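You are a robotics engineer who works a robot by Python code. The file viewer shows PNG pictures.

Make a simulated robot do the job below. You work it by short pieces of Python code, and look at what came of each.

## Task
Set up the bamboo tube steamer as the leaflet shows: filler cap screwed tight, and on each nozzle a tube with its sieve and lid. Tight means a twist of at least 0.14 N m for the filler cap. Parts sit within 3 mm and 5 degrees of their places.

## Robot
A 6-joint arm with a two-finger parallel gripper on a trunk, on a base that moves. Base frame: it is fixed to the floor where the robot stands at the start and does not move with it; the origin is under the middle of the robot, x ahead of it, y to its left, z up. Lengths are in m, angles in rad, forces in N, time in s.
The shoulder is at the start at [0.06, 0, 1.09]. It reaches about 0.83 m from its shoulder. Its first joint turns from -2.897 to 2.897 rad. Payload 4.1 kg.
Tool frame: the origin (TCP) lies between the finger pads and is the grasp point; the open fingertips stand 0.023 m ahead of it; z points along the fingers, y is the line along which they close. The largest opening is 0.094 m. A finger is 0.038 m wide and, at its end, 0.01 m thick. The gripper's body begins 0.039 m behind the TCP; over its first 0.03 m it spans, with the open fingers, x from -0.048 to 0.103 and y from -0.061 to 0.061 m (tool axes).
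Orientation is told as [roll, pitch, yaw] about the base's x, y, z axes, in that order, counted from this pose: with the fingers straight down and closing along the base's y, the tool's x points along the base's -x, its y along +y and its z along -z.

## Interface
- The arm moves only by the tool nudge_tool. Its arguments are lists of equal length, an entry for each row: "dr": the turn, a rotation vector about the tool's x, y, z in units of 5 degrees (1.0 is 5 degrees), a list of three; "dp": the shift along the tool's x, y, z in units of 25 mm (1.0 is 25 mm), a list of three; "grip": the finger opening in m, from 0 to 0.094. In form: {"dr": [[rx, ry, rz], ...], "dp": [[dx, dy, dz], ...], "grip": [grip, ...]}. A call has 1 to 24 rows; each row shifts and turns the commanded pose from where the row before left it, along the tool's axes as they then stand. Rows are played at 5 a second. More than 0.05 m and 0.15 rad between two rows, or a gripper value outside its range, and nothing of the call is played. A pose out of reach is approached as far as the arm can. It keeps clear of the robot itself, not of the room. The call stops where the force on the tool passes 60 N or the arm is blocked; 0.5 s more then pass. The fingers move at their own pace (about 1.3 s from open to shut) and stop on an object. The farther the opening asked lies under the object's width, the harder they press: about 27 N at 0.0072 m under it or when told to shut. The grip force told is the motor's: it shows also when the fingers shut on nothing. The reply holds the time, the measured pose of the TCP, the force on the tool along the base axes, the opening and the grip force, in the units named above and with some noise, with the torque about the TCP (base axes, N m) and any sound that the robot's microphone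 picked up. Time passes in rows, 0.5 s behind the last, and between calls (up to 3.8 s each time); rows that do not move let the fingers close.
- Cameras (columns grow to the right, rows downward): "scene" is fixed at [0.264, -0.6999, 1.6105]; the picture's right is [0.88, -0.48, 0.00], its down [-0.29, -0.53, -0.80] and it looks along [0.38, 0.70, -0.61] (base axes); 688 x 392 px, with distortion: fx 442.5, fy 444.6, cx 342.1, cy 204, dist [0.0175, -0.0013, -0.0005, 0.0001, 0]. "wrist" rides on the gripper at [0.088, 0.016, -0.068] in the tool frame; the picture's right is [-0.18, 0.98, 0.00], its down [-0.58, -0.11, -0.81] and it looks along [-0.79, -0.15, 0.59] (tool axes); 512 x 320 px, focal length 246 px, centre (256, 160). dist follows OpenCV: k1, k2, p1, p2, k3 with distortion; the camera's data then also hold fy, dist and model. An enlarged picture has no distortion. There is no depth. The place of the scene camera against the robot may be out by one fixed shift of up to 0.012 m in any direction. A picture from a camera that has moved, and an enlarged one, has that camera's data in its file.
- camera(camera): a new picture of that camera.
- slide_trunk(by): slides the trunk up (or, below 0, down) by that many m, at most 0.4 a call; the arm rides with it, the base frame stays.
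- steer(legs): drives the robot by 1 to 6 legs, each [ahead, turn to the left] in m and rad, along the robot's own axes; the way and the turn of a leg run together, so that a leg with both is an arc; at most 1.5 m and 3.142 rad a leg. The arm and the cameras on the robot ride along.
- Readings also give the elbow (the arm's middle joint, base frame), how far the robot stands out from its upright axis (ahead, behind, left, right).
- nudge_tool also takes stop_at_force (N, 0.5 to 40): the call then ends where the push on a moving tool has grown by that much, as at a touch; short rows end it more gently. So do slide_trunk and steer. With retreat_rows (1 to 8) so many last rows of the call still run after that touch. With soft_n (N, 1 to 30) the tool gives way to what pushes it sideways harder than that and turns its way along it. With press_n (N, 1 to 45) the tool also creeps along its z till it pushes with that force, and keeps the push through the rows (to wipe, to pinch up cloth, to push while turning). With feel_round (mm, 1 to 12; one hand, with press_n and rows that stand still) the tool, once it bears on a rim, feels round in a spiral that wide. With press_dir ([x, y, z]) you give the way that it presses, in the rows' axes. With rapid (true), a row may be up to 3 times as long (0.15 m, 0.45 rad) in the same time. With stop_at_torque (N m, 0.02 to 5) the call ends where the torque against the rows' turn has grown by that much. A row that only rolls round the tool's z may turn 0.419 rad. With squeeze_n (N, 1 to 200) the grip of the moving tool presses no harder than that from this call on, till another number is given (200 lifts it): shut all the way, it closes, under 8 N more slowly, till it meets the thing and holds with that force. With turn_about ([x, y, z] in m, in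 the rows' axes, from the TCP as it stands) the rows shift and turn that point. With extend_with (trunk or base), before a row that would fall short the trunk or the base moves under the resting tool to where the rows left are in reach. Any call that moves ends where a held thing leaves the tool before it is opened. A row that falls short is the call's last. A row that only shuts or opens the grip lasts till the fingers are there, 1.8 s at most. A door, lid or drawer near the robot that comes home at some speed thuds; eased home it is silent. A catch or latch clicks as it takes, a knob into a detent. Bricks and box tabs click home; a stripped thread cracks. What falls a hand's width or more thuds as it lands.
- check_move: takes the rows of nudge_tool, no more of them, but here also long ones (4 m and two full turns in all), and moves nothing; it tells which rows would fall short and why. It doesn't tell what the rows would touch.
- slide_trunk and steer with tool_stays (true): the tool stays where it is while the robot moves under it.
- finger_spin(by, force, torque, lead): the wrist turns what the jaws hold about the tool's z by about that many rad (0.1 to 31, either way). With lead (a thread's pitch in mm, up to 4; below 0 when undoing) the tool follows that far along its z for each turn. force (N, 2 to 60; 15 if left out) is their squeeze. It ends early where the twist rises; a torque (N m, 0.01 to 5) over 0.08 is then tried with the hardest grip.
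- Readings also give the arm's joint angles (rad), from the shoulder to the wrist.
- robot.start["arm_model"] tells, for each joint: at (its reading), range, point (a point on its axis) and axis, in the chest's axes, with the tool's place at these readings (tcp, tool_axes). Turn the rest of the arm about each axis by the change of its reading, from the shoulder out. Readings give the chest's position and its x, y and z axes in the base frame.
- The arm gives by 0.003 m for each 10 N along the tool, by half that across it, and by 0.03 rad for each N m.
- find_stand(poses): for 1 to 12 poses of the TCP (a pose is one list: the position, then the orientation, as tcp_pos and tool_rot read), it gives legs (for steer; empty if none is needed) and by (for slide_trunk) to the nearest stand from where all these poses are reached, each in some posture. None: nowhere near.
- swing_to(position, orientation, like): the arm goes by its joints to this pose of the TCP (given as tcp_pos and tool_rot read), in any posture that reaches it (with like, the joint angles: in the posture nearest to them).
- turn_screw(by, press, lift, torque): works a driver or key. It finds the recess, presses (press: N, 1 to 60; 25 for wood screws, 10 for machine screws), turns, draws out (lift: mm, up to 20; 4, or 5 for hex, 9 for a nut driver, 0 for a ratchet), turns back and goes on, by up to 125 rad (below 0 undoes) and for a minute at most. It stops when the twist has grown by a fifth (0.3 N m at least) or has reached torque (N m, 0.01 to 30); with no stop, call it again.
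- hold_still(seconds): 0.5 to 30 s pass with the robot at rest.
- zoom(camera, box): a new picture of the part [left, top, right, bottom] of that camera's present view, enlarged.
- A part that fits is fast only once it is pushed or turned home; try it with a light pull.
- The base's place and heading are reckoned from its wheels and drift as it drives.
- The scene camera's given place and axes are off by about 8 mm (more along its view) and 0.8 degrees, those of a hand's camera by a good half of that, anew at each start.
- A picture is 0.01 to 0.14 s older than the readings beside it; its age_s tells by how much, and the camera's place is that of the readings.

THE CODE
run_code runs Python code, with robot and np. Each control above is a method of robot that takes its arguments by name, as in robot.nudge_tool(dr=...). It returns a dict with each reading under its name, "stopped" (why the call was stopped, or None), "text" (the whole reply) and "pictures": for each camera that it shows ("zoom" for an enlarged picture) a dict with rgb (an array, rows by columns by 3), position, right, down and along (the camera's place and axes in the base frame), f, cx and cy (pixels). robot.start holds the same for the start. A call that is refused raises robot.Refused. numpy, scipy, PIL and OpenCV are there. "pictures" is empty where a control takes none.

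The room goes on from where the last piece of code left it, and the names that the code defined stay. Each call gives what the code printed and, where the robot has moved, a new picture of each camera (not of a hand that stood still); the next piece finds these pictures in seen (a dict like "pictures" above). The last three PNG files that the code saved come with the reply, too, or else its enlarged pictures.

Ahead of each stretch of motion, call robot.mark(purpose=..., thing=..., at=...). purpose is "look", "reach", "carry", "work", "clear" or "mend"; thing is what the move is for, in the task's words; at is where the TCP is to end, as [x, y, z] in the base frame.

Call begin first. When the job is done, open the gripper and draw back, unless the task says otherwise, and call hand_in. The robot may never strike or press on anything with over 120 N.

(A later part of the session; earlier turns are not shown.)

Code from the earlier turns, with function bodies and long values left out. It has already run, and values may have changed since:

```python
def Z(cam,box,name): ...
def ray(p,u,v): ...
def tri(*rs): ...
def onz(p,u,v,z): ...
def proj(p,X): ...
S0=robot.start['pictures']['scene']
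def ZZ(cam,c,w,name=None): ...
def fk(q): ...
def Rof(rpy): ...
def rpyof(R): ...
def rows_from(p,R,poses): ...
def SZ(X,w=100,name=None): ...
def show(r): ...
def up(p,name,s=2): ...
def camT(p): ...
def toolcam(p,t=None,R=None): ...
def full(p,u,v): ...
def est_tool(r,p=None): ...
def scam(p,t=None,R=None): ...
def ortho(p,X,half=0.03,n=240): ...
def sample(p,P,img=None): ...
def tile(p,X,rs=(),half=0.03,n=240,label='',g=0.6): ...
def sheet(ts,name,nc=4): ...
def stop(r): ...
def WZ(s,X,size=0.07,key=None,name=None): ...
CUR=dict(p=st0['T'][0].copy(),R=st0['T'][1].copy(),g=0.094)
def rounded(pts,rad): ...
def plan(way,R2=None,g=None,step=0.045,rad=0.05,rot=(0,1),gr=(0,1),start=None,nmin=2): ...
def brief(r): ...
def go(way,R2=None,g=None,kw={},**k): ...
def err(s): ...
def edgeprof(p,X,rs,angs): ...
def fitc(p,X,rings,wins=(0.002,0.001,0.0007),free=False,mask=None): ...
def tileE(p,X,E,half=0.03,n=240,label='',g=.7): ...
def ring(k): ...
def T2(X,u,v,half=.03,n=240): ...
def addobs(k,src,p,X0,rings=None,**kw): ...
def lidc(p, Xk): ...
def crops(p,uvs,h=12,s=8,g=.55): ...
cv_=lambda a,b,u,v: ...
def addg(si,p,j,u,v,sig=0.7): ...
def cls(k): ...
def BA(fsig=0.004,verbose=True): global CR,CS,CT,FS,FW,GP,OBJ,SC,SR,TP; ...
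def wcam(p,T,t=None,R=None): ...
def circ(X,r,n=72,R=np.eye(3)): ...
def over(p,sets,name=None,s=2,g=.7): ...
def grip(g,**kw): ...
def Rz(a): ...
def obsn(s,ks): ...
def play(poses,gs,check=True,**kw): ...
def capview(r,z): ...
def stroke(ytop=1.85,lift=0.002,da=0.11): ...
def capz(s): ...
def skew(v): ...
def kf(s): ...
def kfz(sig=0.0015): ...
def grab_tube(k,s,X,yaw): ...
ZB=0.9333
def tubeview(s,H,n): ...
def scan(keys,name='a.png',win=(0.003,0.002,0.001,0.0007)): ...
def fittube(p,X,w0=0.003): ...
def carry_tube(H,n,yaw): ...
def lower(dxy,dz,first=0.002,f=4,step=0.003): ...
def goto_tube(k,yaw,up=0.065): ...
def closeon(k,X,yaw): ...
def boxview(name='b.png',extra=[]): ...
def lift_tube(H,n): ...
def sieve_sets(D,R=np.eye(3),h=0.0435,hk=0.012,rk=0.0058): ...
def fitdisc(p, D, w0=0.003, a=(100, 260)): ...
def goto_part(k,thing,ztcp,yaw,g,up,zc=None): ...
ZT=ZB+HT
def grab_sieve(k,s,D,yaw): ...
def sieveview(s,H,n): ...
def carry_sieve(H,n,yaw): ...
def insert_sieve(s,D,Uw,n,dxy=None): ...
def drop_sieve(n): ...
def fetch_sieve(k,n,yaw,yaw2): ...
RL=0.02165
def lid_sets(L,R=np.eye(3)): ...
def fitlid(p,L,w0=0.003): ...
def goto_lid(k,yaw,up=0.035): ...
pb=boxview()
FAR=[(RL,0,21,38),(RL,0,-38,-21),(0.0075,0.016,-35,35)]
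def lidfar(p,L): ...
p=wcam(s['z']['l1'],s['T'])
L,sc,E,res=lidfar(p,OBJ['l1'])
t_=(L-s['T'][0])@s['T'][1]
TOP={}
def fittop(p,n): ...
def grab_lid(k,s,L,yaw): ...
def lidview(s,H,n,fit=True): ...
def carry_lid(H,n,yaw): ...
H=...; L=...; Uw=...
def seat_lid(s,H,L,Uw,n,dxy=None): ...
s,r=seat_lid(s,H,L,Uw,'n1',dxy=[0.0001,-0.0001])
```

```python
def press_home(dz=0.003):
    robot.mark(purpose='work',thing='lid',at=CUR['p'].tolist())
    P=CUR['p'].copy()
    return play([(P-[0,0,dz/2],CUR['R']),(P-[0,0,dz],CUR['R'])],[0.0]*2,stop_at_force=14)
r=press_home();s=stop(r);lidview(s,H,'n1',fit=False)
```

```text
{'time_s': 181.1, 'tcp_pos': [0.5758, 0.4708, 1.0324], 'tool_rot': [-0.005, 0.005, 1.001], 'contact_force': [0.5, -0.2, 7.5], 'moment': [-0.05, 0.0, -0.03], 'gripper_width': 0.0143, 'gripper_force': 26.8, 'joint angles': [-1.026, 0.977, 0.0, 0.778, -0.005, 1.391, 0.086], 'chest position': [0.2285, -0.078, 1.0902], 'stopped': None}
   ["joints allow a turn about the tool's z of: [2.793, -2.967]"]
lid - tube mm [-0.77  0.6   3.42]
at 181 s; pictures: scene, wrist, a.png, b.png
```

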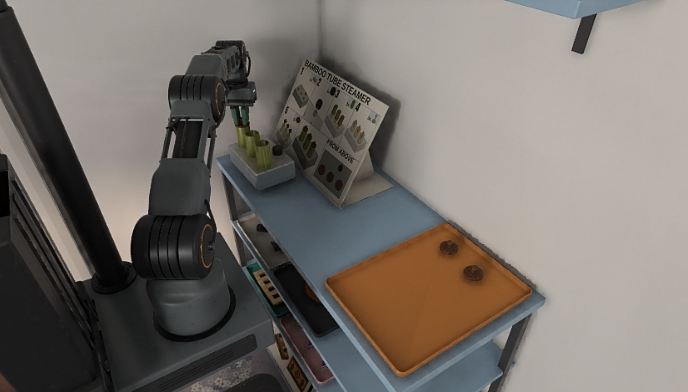

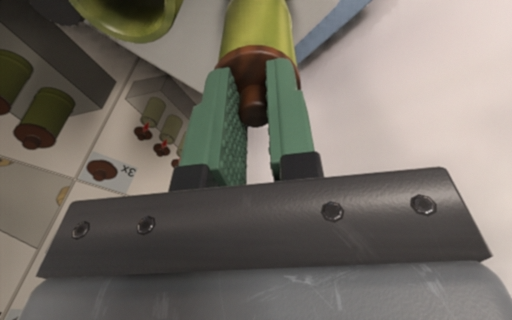

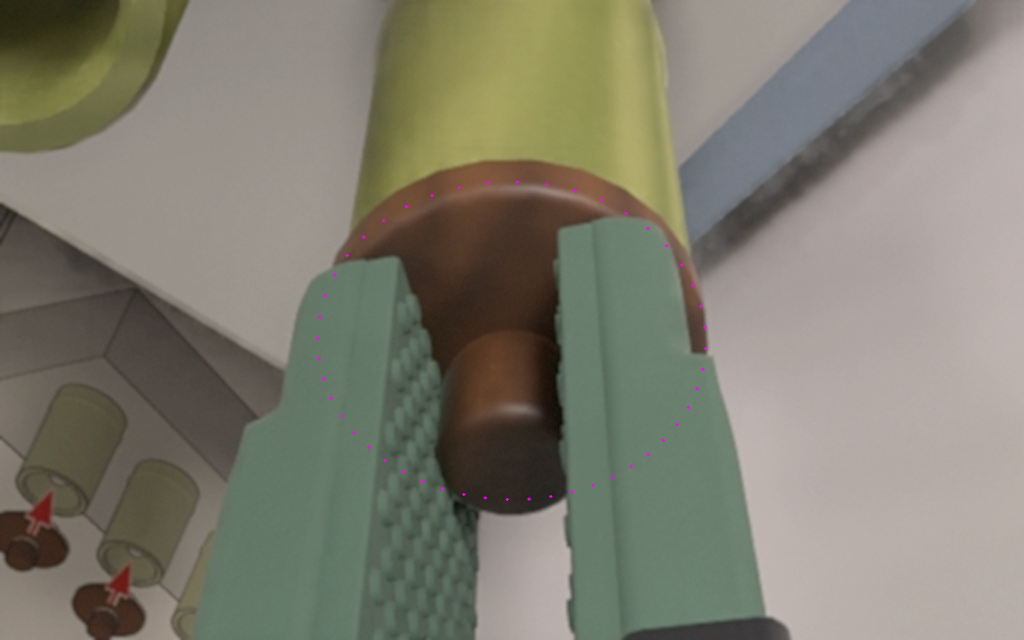

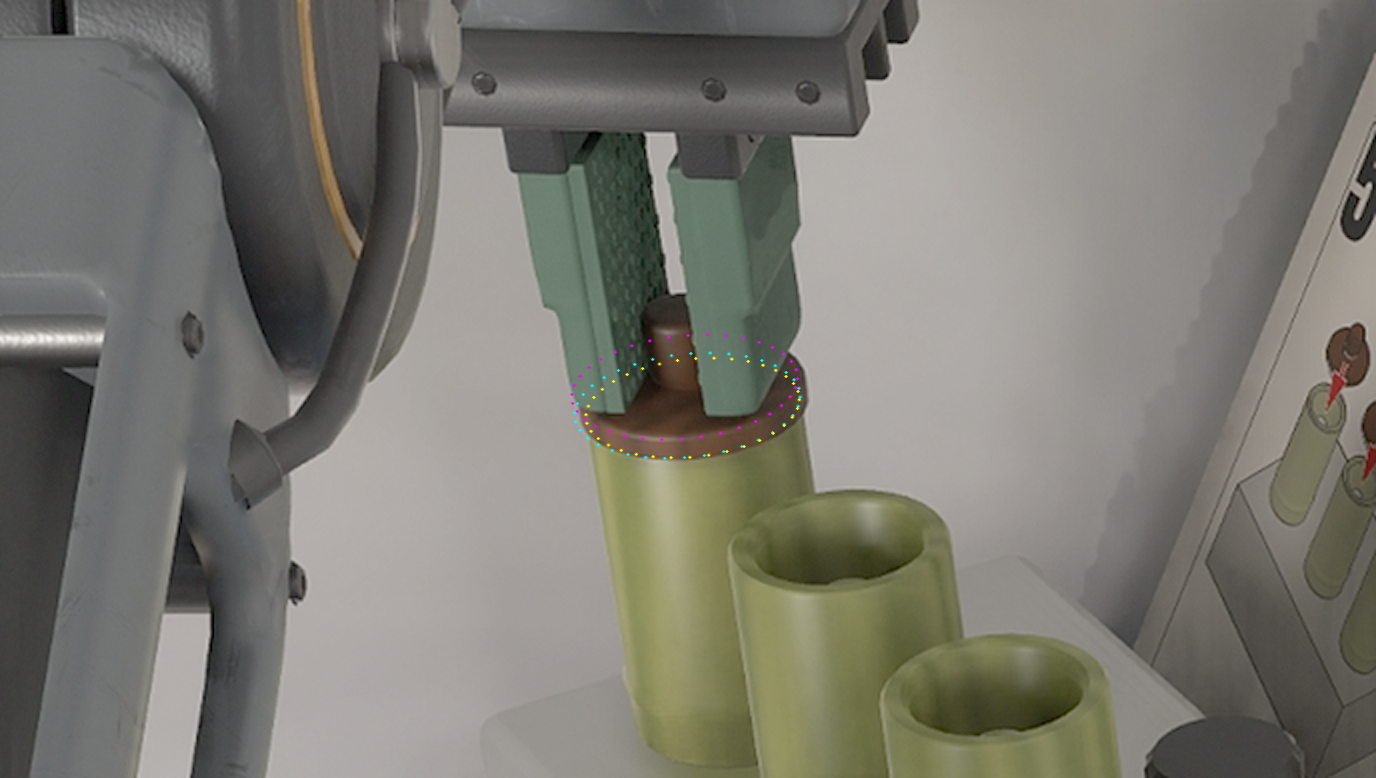

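```python
pz=scam(s['sg'])
for n in('n2','n3'): TOP[n]=fittop(pz,n)
def release_lid(ease=0.004):
    robot.mark(purpose='clear',thing='lid',at=(CUR['p']+[0,0,0.045]).tolist())
    P=CUR['p']+[0,0,ease]
    return play([(P,CUR['R'])]*2,[0.0,0.032])
def fetch_lid(k,n,yaw,yaw2):
    s=goto_part(k,'lid',0.9142,yaw,0.032,0.05,zc=1.0)
    p=WZ(s,OBJ[k]+[0,0,0.004],size=0.07,key=k);L,sc,E,res=lidfar(p,OBJ[k]);t_=(L-s['T'][0])@s['T'][1];print('lid',(L-OBJ[k])*1000,res,'in tool',t_)
    assert np.abs(t_[:2]).max()<0.003 and res<0.0002
    H,r=grab_lid(k,s,L,yaw)
    assert 0.012<r['gripper_width']<0.018
    return (H,)+carry_lid(H,n,yaw2)
release_lid()
H,s,L,Uw=fetch_lid('l3','n2',-0.1,1.0)
```

```text
n2 top by scene [ 0.16 -1.01  0.  ] 0.09
n3 top by scene [-0.53 -1.43  0.  ] 0.09
{'time_s': 182.0, 'tcp_pos': [0.5757, 0.471, 1.0321], 'tool_rot': [-0.006, 0.004, 1.009], 'contact_force': [0.6, -0.1, -1.1], 'moment': [0.01, -0.04, 0.0], 'gripper_width': 0.0325, 'gripper_force': 0.1, 'joint angles': [-1.026, 0.974, 0.0, 0.782, -0.003, 1.389, 0.077], 'chest position': [0.2288, -0.0776, 1.09], 'stopped': None}
   ["joints allow a turn about the tool's z of: [2.793, -2.967]"]
{'time_s': 186.4, 'tcp_pos': [0.8712, -0.147, 0.9135], 'tool_rot': [-0.003, -0.002, -0.098], 'contact_force': [-0.3, -0.3, -0.3], 'moment': [0.01, -0.02, -0.03], 'gripper_width': 0.0325, 'gripper_force': 0.0, 'joint angles': [0.182, 0.988, 0.0, 1.124, -0.002, 1.03, -0.026], 'chest position': [0.2288, -0.0778, 1.09], 'stopped': None}
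   ["joints allow a turn about the tool's z of: [2.967, -2.967]"]
meas [ 0.8729 -0.147   0.9138] [-0.0013 -0.0023 -0.0991] meas-cmd mm [ 0.3094  1.3183 -0.3877] rot [-0.0016 -0.0022  0.0009]
lid [-0.2457  0.6087  0.    ] 4.202263950885566e-05 in tool [ 0.0005 -0.0007  0.027 ]
{'time_s': 187.3, 'tcp_pos': [0.8712, -0.147, 0.9135], 'tool_rot': [-0.001, 0.001, -0.098], 'contact_force': [-0.6, 0.4, -0.5], 'moment': [0.02, 0.0, -0.02], 'gripper_width': 0.0142, 'gripper_force': 26.8, 'joint angles': [0.182, 0.986, 0.0, 1.124, -0.002, 1.03, -0.026], 'chest position': [0.2288, -0.0777, 1.09], 'stopped': None}
   ['mean force: [-0.09, -0.09, 0.24]', "joints allow a turn about the tool's z of: [2.967, -2.967]"]
lid in tool [0.0005 0.     0.027 ]
{'time_s': 191.7, 'tcp_pos': [0.5845, 0.4051, 1.0476], 'tool_rot': [-0.002, 0.003, 0.997], 'contact_force': [0.5, 0.0, -0.5], 'moment': [0.0, 0.0, -0.01], 'gripper_width': 0.0142, 'gripper_force': 27.0, 'joint angles': [-0.96, 0.723, 0.0, 1.182, -0.002, 1.241, 0.021], 'chest position': [0.2288, -0.0775, 1.09], 'stopped': None}
   ["joints allow a turn about the tool's z of: [2.967, -2.967]"]
meas [0.5849 0.4055 1.0482] [-0.0015  0.0022  0.9966] meas-cmd mm [1.0811 1.9416 0.1507] rot [-0.0032  0.0007 -0.0042]
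lid shift in hand mm [0.29 0.15 0.  ] 4.713790372959034e-05
tube by wrist - scene [-0.27  1.03  0.  ] 3.7043472271257316e-05 lid - tube mm [ 1.04  0.66 17.45] by readings [ 1.06  1.86 17.45]
at 192 s; pictures: scene, wrist, c.png, a.png, b.png
```

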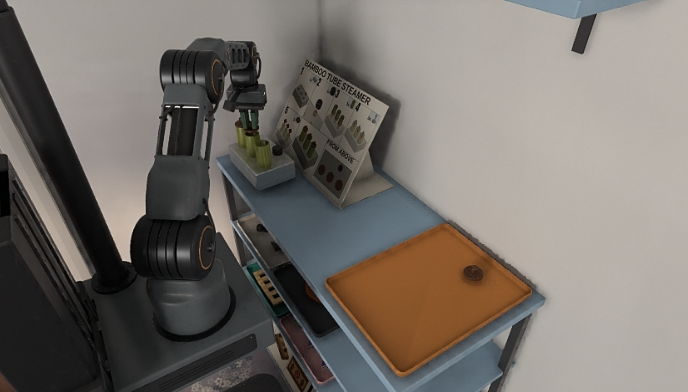

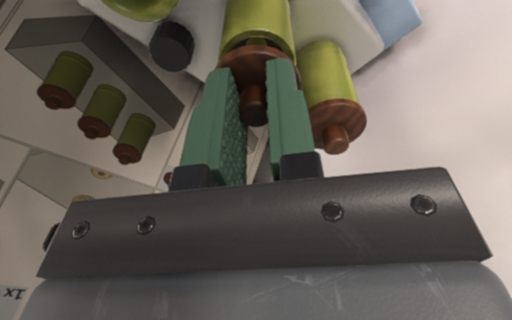

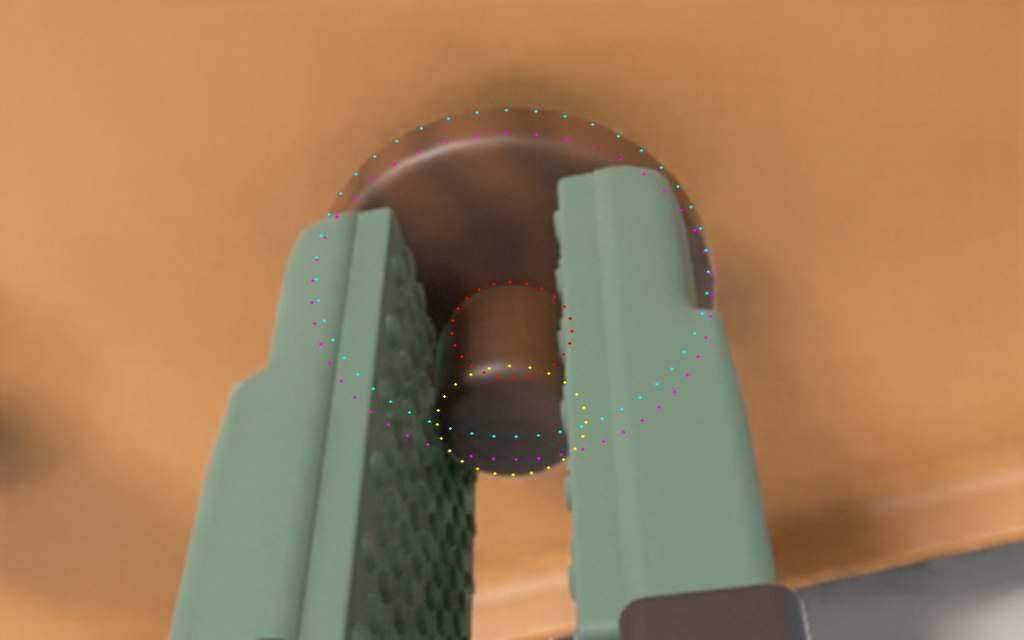

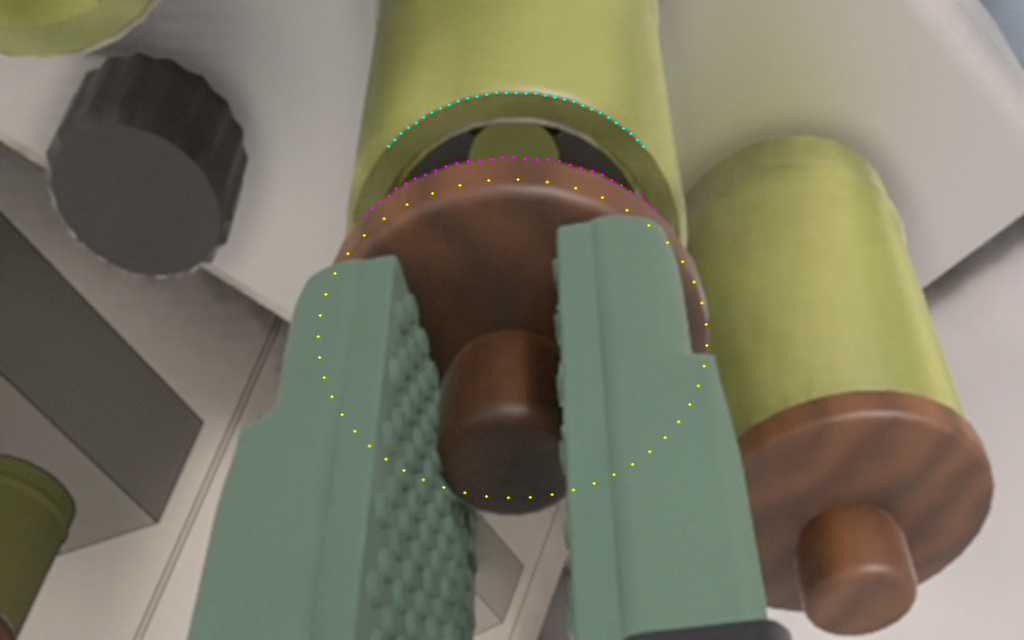

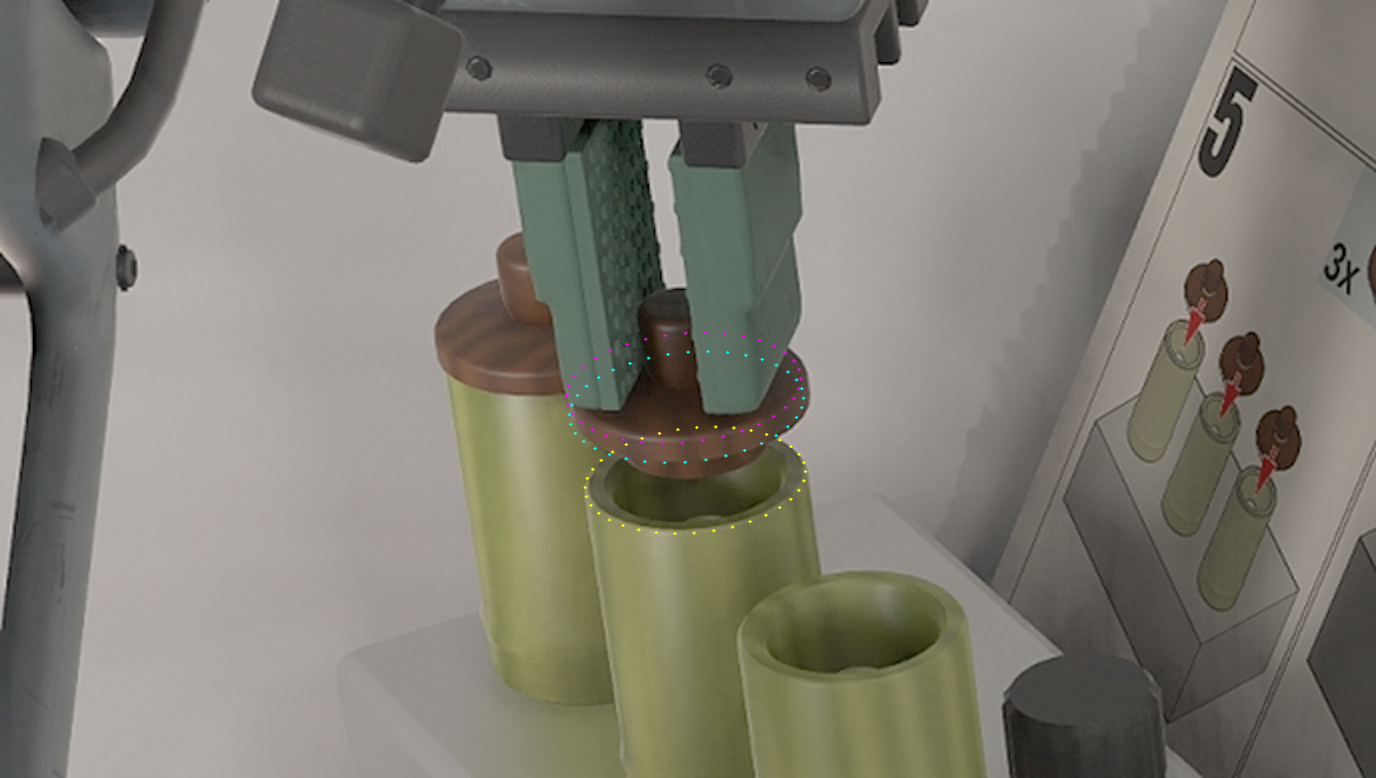

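```python
def seat_lid(s,H,L,Uw,n,dxy=None):
    d=Uw-L if dxy is None else dxy
    r=lower(d,L[2]-(ZT+0.0035)+0.005,first=0.0015,f=12,step=0.003)
    s=stop(r);lidview(s,H,n,fit=False);return s,r
s,r=seat_lid(s,H,L,Uw,'n2',dxy=[-0.001,-0.0007])
```

```text
{'time_s': 193.4, 'tcp_pos': [0.5824, 0.4023, 1.034], 'tool_rot': [-0.004, -0.005, 1.0], 'contact_force': [0.3, 0.6, 8.4], 'moment': [0.0, -0.01, 0.06], 'gripper_width': 0.0142, 'gripper_force': 27.7, 'joint angles': [-0.96, 0.723, 0.0, 1.225, -0.003, 1.19, 0.021], 'chest position': [0.2285, -0.0779, 1.0902], 'stopped': None}
   ["joints allow a turn about the tool's z of: [2.967, -2.967]"]
lid - tube mm [-0.65 -1.    3.46]
at 193 s; pictures: scene, wrist, a.png, b.png
```

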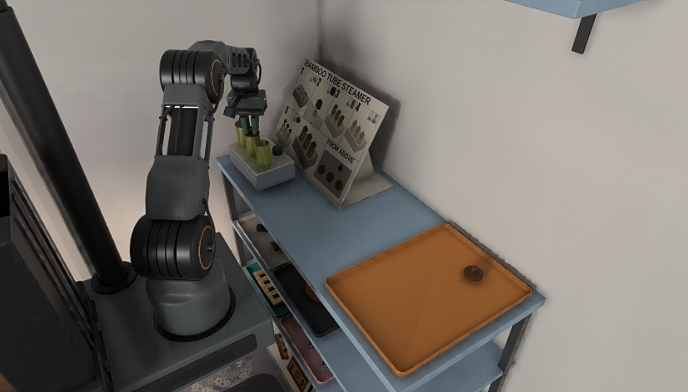

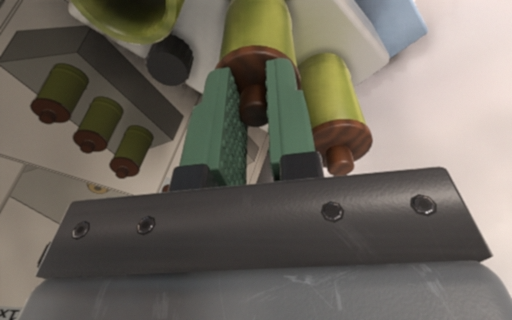

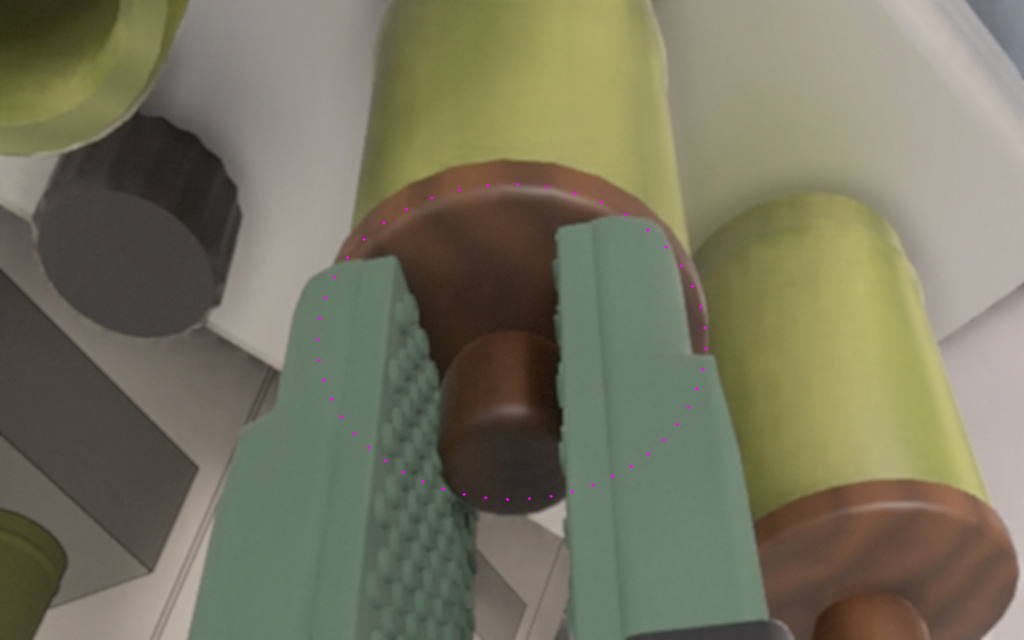

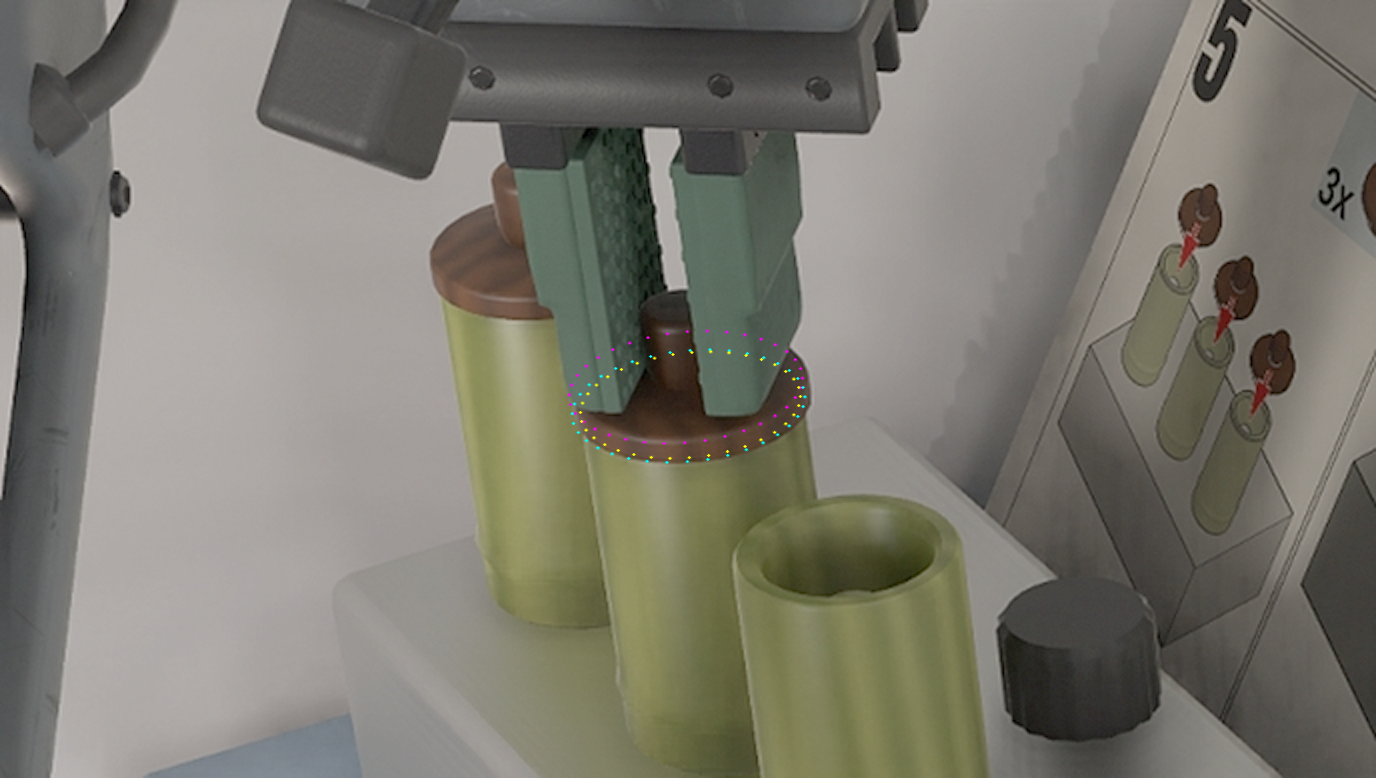

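```python
TOP['n3']=TOP['n3']+[0.0002,0.0007,0]
release_lid()
H,s,L,Uw=fetch_lid('l2','n3',-0.2,1.0)
```

```text
{'time_s': 194.5, 'tcp_pos': [0.5821, 0.4024, 1.033], 'tool_rot': [-0.004, 0.004, 0.998], 'contact_force': [0.2, -0.3, 0.1], 'moment': [-0.03, 0.01, 0.0], 'gripper_width': 0.0323, 'gripper_force': 0.1, 'joint angles': [-0.96, 0.726, 0.0, 1.222, -0.003, 1.199, 0.021], 'chest position': [0.2288, -0.0776, 1.09], 'stopped': None}
   ["joints allow a turn about the tool's z of: [2.967, -2.967]"]
{'time_s': 198.9, 'tcp_pos': [0.8657, -0.2409, 0.9133], 'tool_rot': [0.001, 0.002, -0.2], 'contact_force': [0.8, -0.6, 0.5], 'moment': [0.01, 0.0, 0.02], 'gripper_width': 0.0323, 'gripper_force': 0.1, 'joint angles': [0.339, 1.038, 0.0, 1.023, 0.0, 1.08, -0.079], 'chest position': [0.2288, -0.0777, 1.09], 'stopped': None}
   ["joints allow a turn about the tool's z of: [2.967, -2.793]"]
meas [ 0.8669 -0.2412  0.9141] [ 0.0006  0.0003 -0.2008] meas-cmd mm [-0.7166 -0.9952 -0.0906] rot [ 0.0007  0.0002 -0.0008]
lid [-0.5264 -0.2893  0.    ] 6.065028388441921e-05 in tool [-0.0001  0.0007  0.0273]
{'time_s': 199.7, 'tcp_pos': [0.8659, -0.2408, 0.9133], 'tool_rot': [0.001, 0.0, -0.2], 'contact_force': [0.0, 0.2, 0.2], 'moment': [0.02, -0.01, -0.02], 'gripper_width': 0.0145, 'gripper_force': 27.0, 'joint angles': [0.337, 1.038, 0.0, 1.023, -0.002, 1.08, -0.079], 'chest position': [0.2288, -0.0778, 1.09], 'stopped': None}
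   ['mean force: [0.0, -0.49, 0.15]', "joints allow a turn about the tool's z of: [2.967, -2.793]"]
lid in tool [0.0001 0.     0.0273]
{'time_s': 204.3, 'tcp_pos': [0.5904, 0.3391, 1.046], 'tool_rot': [0.001, 0.0, 0.995], 'contact_force': [-0.4, -0.2, -0.4], 'moment': [0.04, 0.0, -0.01], 'gripper_width': 0.0145, 'gripper_force': 26.6, 'joint angles': [-0.881, 0.546, 0.0, 1.478, 0.0, 1.117, -0.058], 'chest position': [0.2288, -0.0776, 1.09], 'stopped': None}
   ["joints allow a turn about the tool's z of: [2.967, -2.967]"]
meas [0.5912 0.3395 1.0466] [ 0.0013 -0.0002  0.9949] meas-cmd mm [ 0.8294  1.7969 -1.8005] rot [-0.0002  0.001  -0.0044]
lid shift in hand mm [0.22 0.12 0.  ] 5.1660309097454477e-05
tube by wrist - scene [-0.13  0.72  0.  ] 2.0954269593288777e-05 lid - tube mm [ 0.72  0.95 15.5 ] by readings [ 0.8   1.79 15.5 ]
at 204 s; pictures: scene, wrist, c.png, a.png, b.png
```

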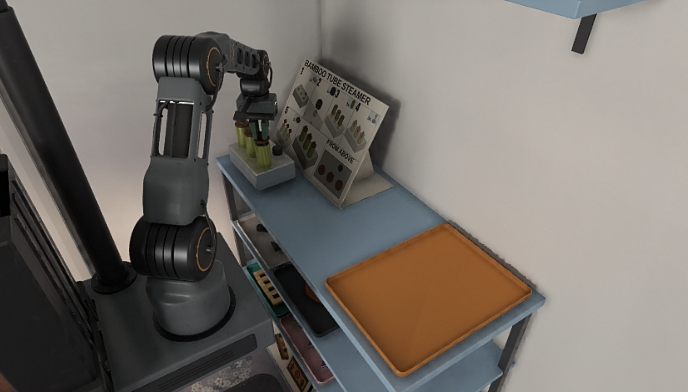

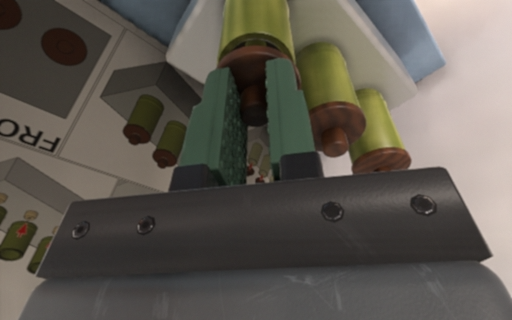

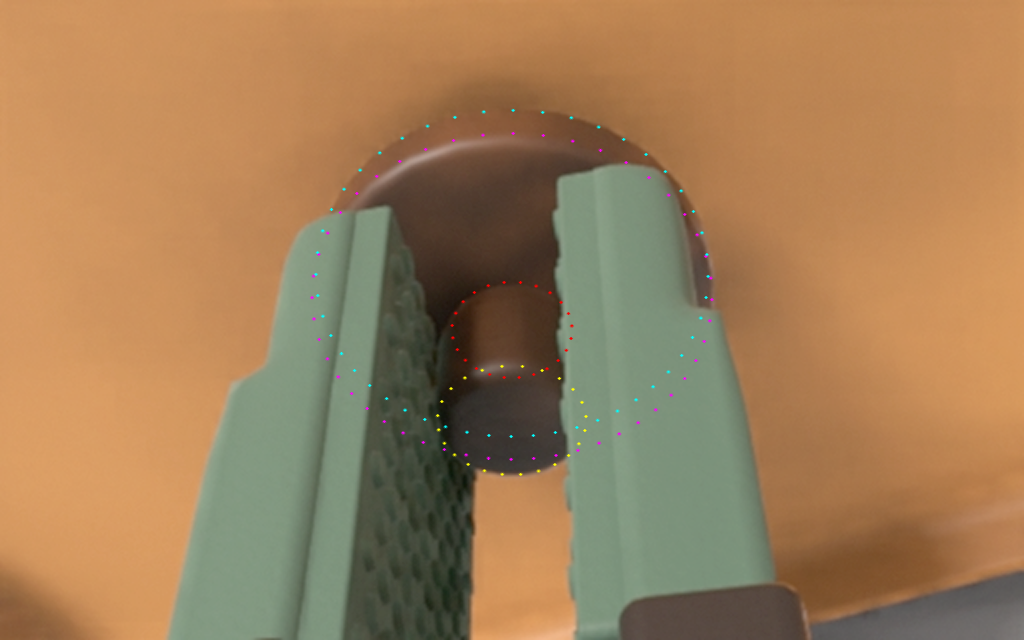

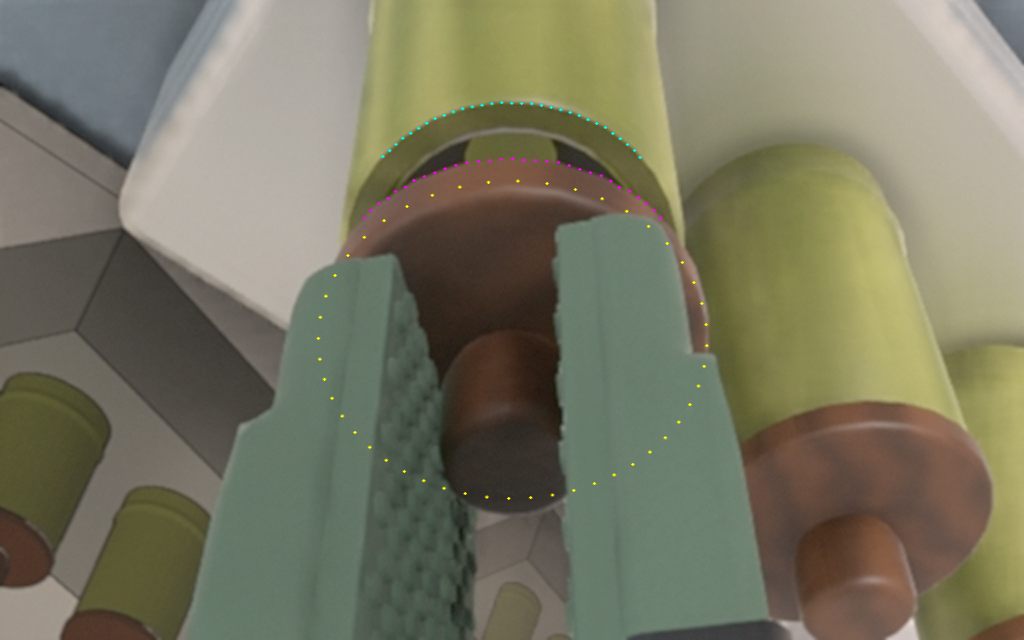

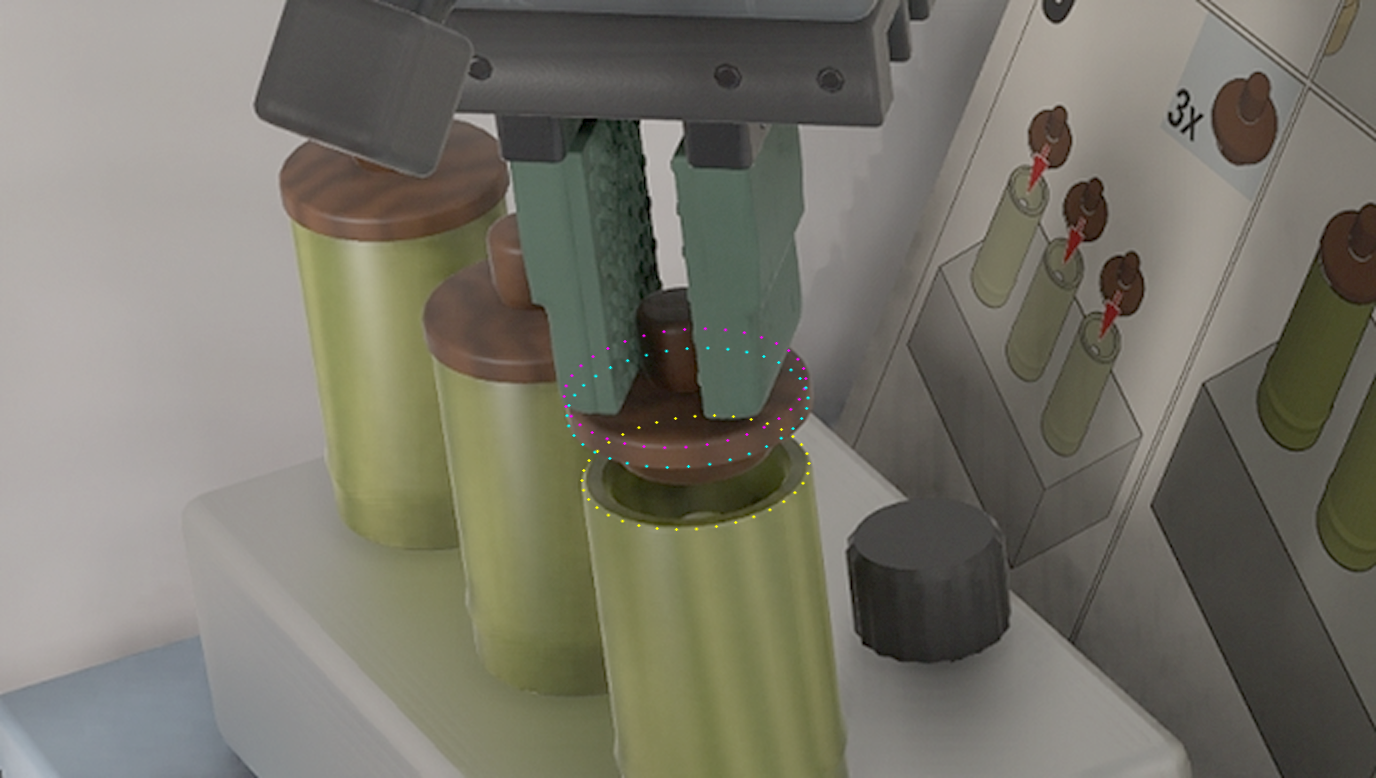

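```python
s,r=seat_lid(s,H,L,Uw,'n3',dxy=[-0.0004,-0.0005])
```

```text
{'time_s': 206.0, 'tcp_pos': [0.589, 0.3368, 1.0335], 'tool_rot': [-0.001, -0.001, 0.995], 'contact_force': [-0.8, -1.1, 7.5], 'moment': [-0.06, 0.03, 0.01], 'gripper_width': 0.0145, 'gripper_force': 27.0, 'joint angles': [-0.881, 0.56, 0.0, 1.497, -0.002, 1.086, -0.058], 'chest position': [0.2285, -0.078, 1.0902], 'stopped': None}
   ["joints allow a turn about the tool's z of: [2.967, -2.967]"]
lid - tube mm [ 0.05 -0.1   2.72]
at 206 s; pictures: scene, wrist, a.png, b.png
```

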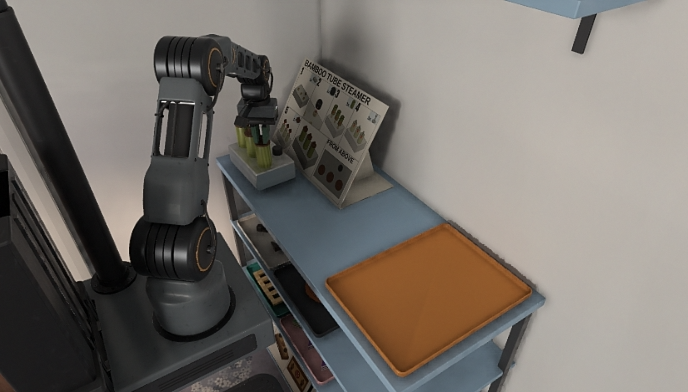

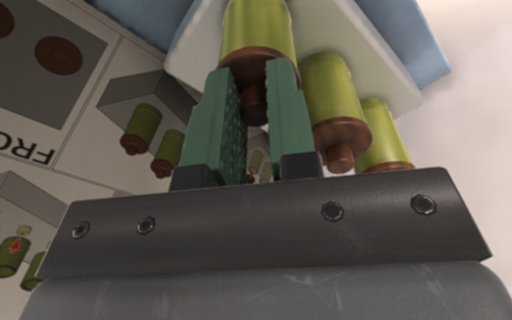

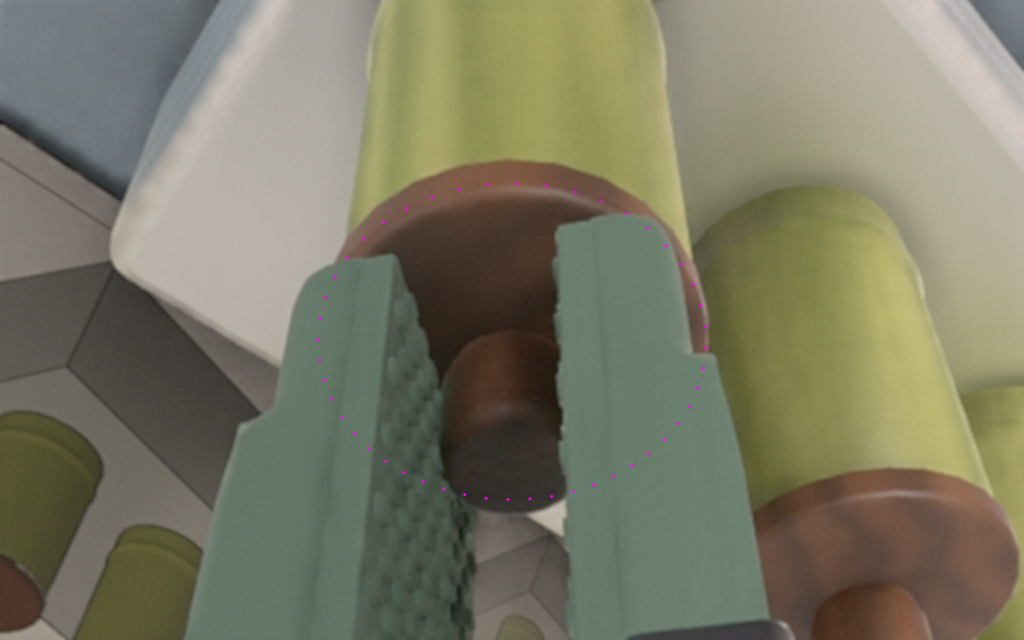

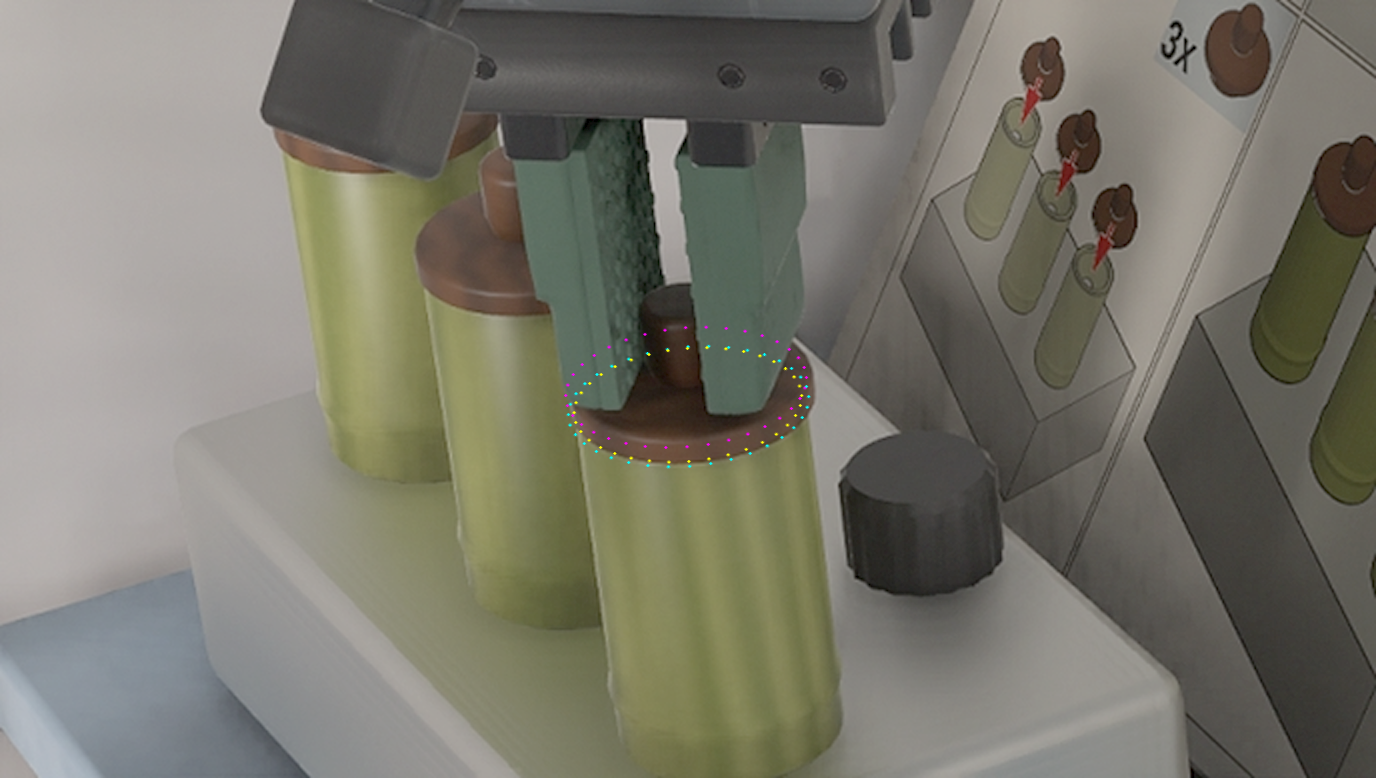

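```python
release_lid()
robot.mark(purpose='clear',thing='lid',at=[0.545,0.29,1.16])
r=go([CUR['p']+[0,0,0.06],[0.545,0.29,1.16]],None,0.094,rad=0.035,step=0.035,gr=(.15,.7))
sf=stop(r)
ps=scam(ZZ('scene',proj(scam(S0),[0.595,0.40,0.975]),135));pw=wcam(ZZ('wrist',proj(wcam(sf['q'],sf['T']),[0.595,0.39,0.99]),230),sf['T'])
sets=[np.vstack([circ(np.r_[OBJ[n][:2],ZT+0.0038],RL,36) for n in('n1','n2','n3')]),np.vstack([circ(np.r_[OBJ[n][:2],ZB],0.0205,30) for n in('n1','n2','n3')]),np.vstack([circ(np.r_[OBJ[n][:2],ZT+0.0198],0.0075,16) for n in('n1','n2','n3')]+[circ(np.r_[OBJ['fil'][:2],0.9533],0.0135,24)])]
over(ps,sets,'a.png',g=.6);over(pw,sets,'b.png')
for n in('n1','n2','n3'):
    L0=np.r_[OBJ[n][:2],ZT+0.0038];rs=[]
    for p in (scam(ZZ('scene',proj(scam(S0),L0),90)),WZ(sf,L0,size=0.07)):
        L,sc,E,res=fitc(p,L0,[(RL,-0.004,115,245),(RL,0,35,85),(RL,0,-85,-35)],wins=(0.002,0.001,0.0007));rs.append(ray(p,*proj(p,L)))
    X,e=tri(*rs);print(n,'lid off its place, mm',((X-L0)*1000).round(1),e)
```

```text
{'time_s': 206.9, 'tcp_pos': [0.5895, 0.3394, 1.0338], 'tool_rot': [-0.001, -0.001, 0.995], 'contact_force': [0.6, -0.4, -0.7], 'moment': [0.01, 0.01, 0.03], 'gripper_width': 0.0323, 'gripper_force': 0.1, 'joint angles': [-0.883, 0.557, 0.0, 1.497, -0.002, 1.087, -0.056], 'chest position': [0.2288, -0.0776, 1.09], 'stopped': None}
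   ["joints allow a turn about the tool's z of: [2.967, -2.967]"]
{'time_s': 208.8, 'tcp_pos': [0.5445, 0.2907, 1.1601], 'tool_rot': [-0.003, -0.002, 0.996], 'contact_force': [0.0, 0.8, 0.2], 'moment': [0.01, -0.01, 0.0], 'gripper_width': 0.094, 'gripper_force': 0.0, 'joint angles': [-0.901, 0.239, 0.0, 1.581, -0.002, 1.319, -0.038], 'chest position': [0.2288, -0.0776, 1.09], 'stopped': None}
   ["joints allow a turn about the tool's z of: [2.967, -2.967]"]
n1 lid off its place, mm [ 0.7 -2.2 -0.3] [0.0003, 0.0003]
n2 lid off its place, mm [ 1.7  2.7 -2.7] [0.0001, 0.0001]
n3 lid off its place, mm [-0.5 -0.2 -0.8] [0.0003, 0.0003]
at 209 s; pictures: scene, wrist, a.png, b.png
```

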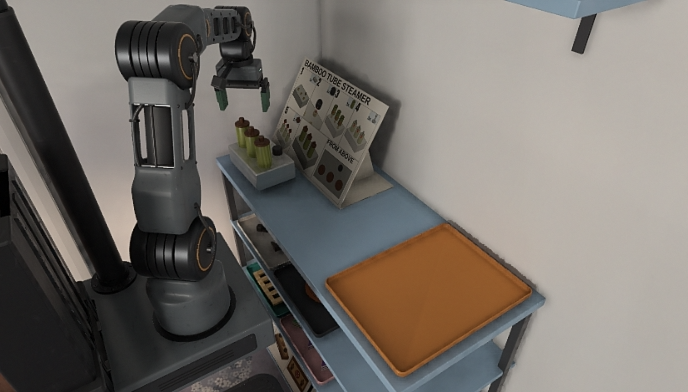

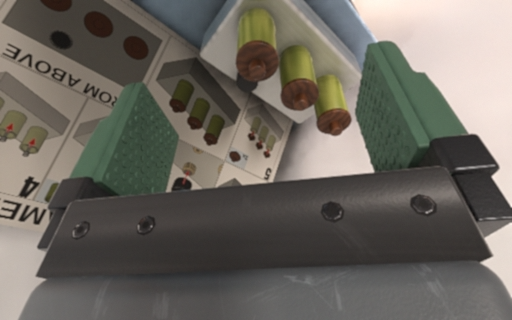

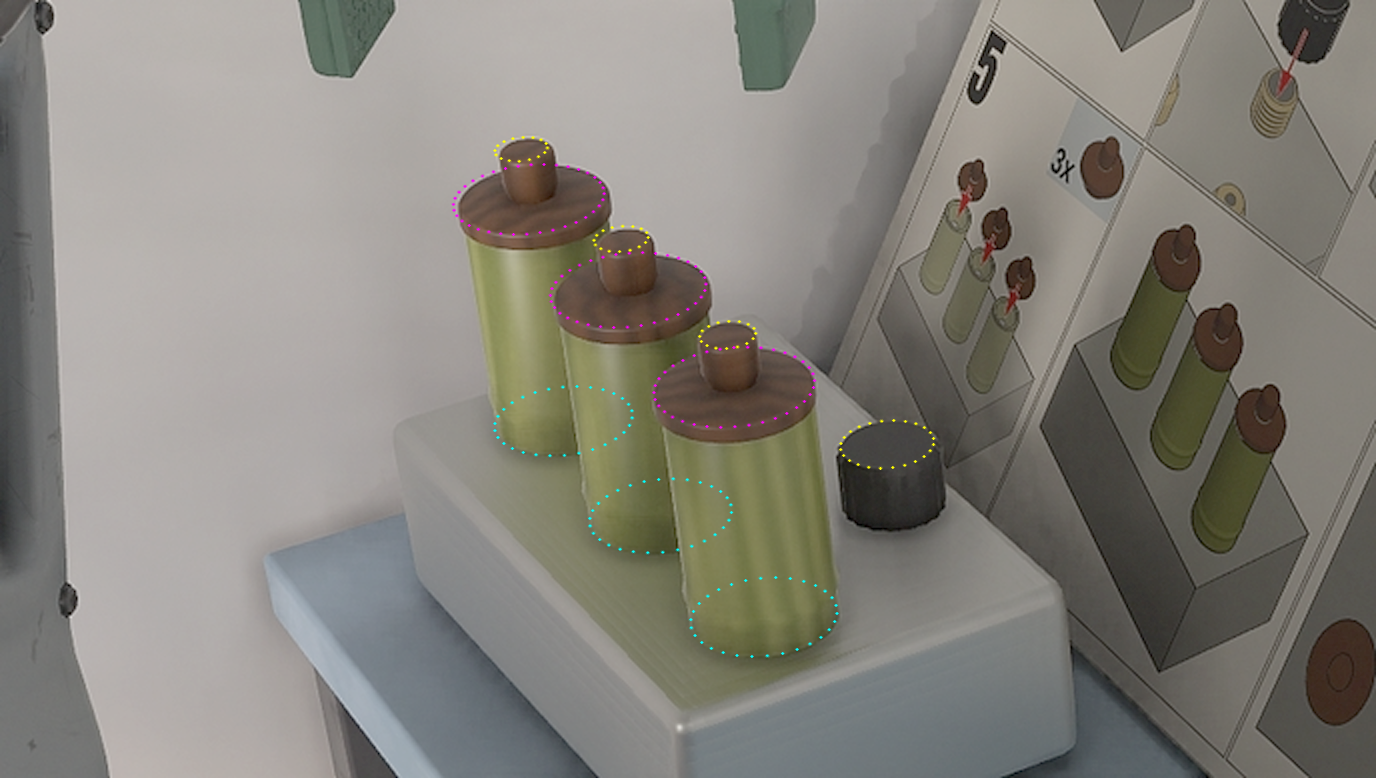

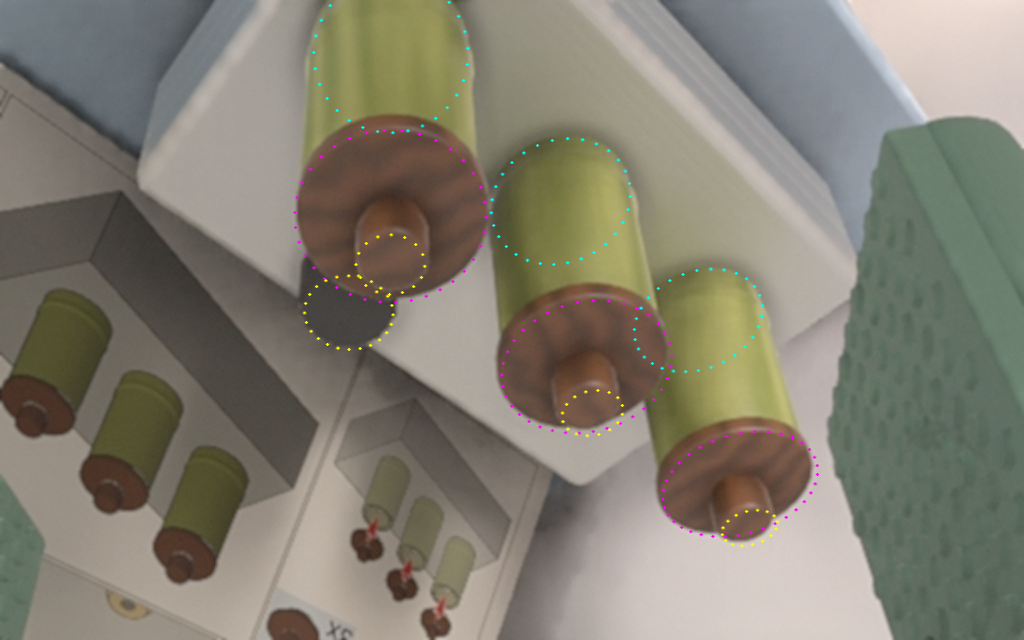

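```python
tl=[]
for n in('n1','n2','n3'):
    L0=np.r_[OBJ[n][:2],ZT+0.0035]
    for nm,p in (('scene',scam(ZZ('scene',proj(scam(S0),L0),90))),('wrist',WZ(sf,L0,size=0.07))):
        L,sc,E,res=fitc(p,L0+[0,-0.0005,0],[(RL,-0.004,115,200),(RL,0,35,85),(RL,0,-70,-35),(0.0075,0.016,-60,60)],wins=(0.0012,0.0008,0.0006))
        print(n,nm,((L-L0)*1000).round(1),round(res*1000,2));tl.append(tileE(p,L,E,half=0.04,n=320,label=n+nm))
sheet(tl[0::2]+tl[1::2],'a.png',3)
C0=np.r_[OBJ['fil'][:2],0.9533];print('cap',((fitc(scam(ZZ('scene',proj(scam(S0),C0),90)),C0,[(0.0135,0,-25,25),(0.0135,0,120,240)])[0]-C0)*1000).round(1))
```

```text
n1 scene [ 0.9 -1.4  0. ] 0.19
n1 wrist [ 0.3 -2.1  0. ] 0.06
n2 scene [ 0.4 -1.8  0. ] 0.18
n2 wrist [-0.3 -2.3  0. ] 0.07
n3 scene [-0.2 -0.4  0. ] 0.18
n3 wrist [-0.6 -0.2  0. ] 0.1
cap [ 0.1 -0.5  0. ]
at 209 s; pictures: a.png
```

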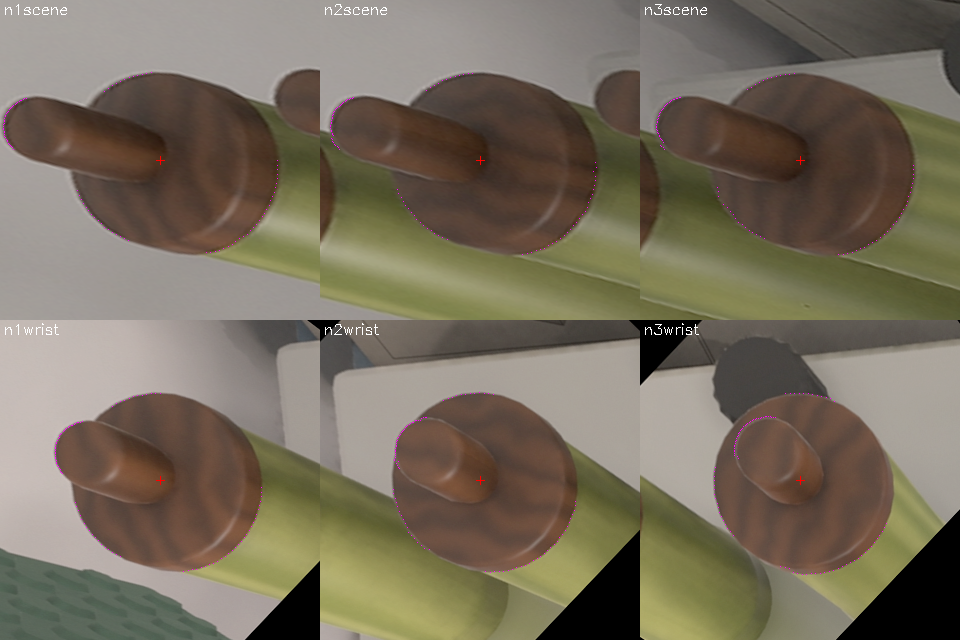

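Request:
hand_in()

```text
Handed in.
```

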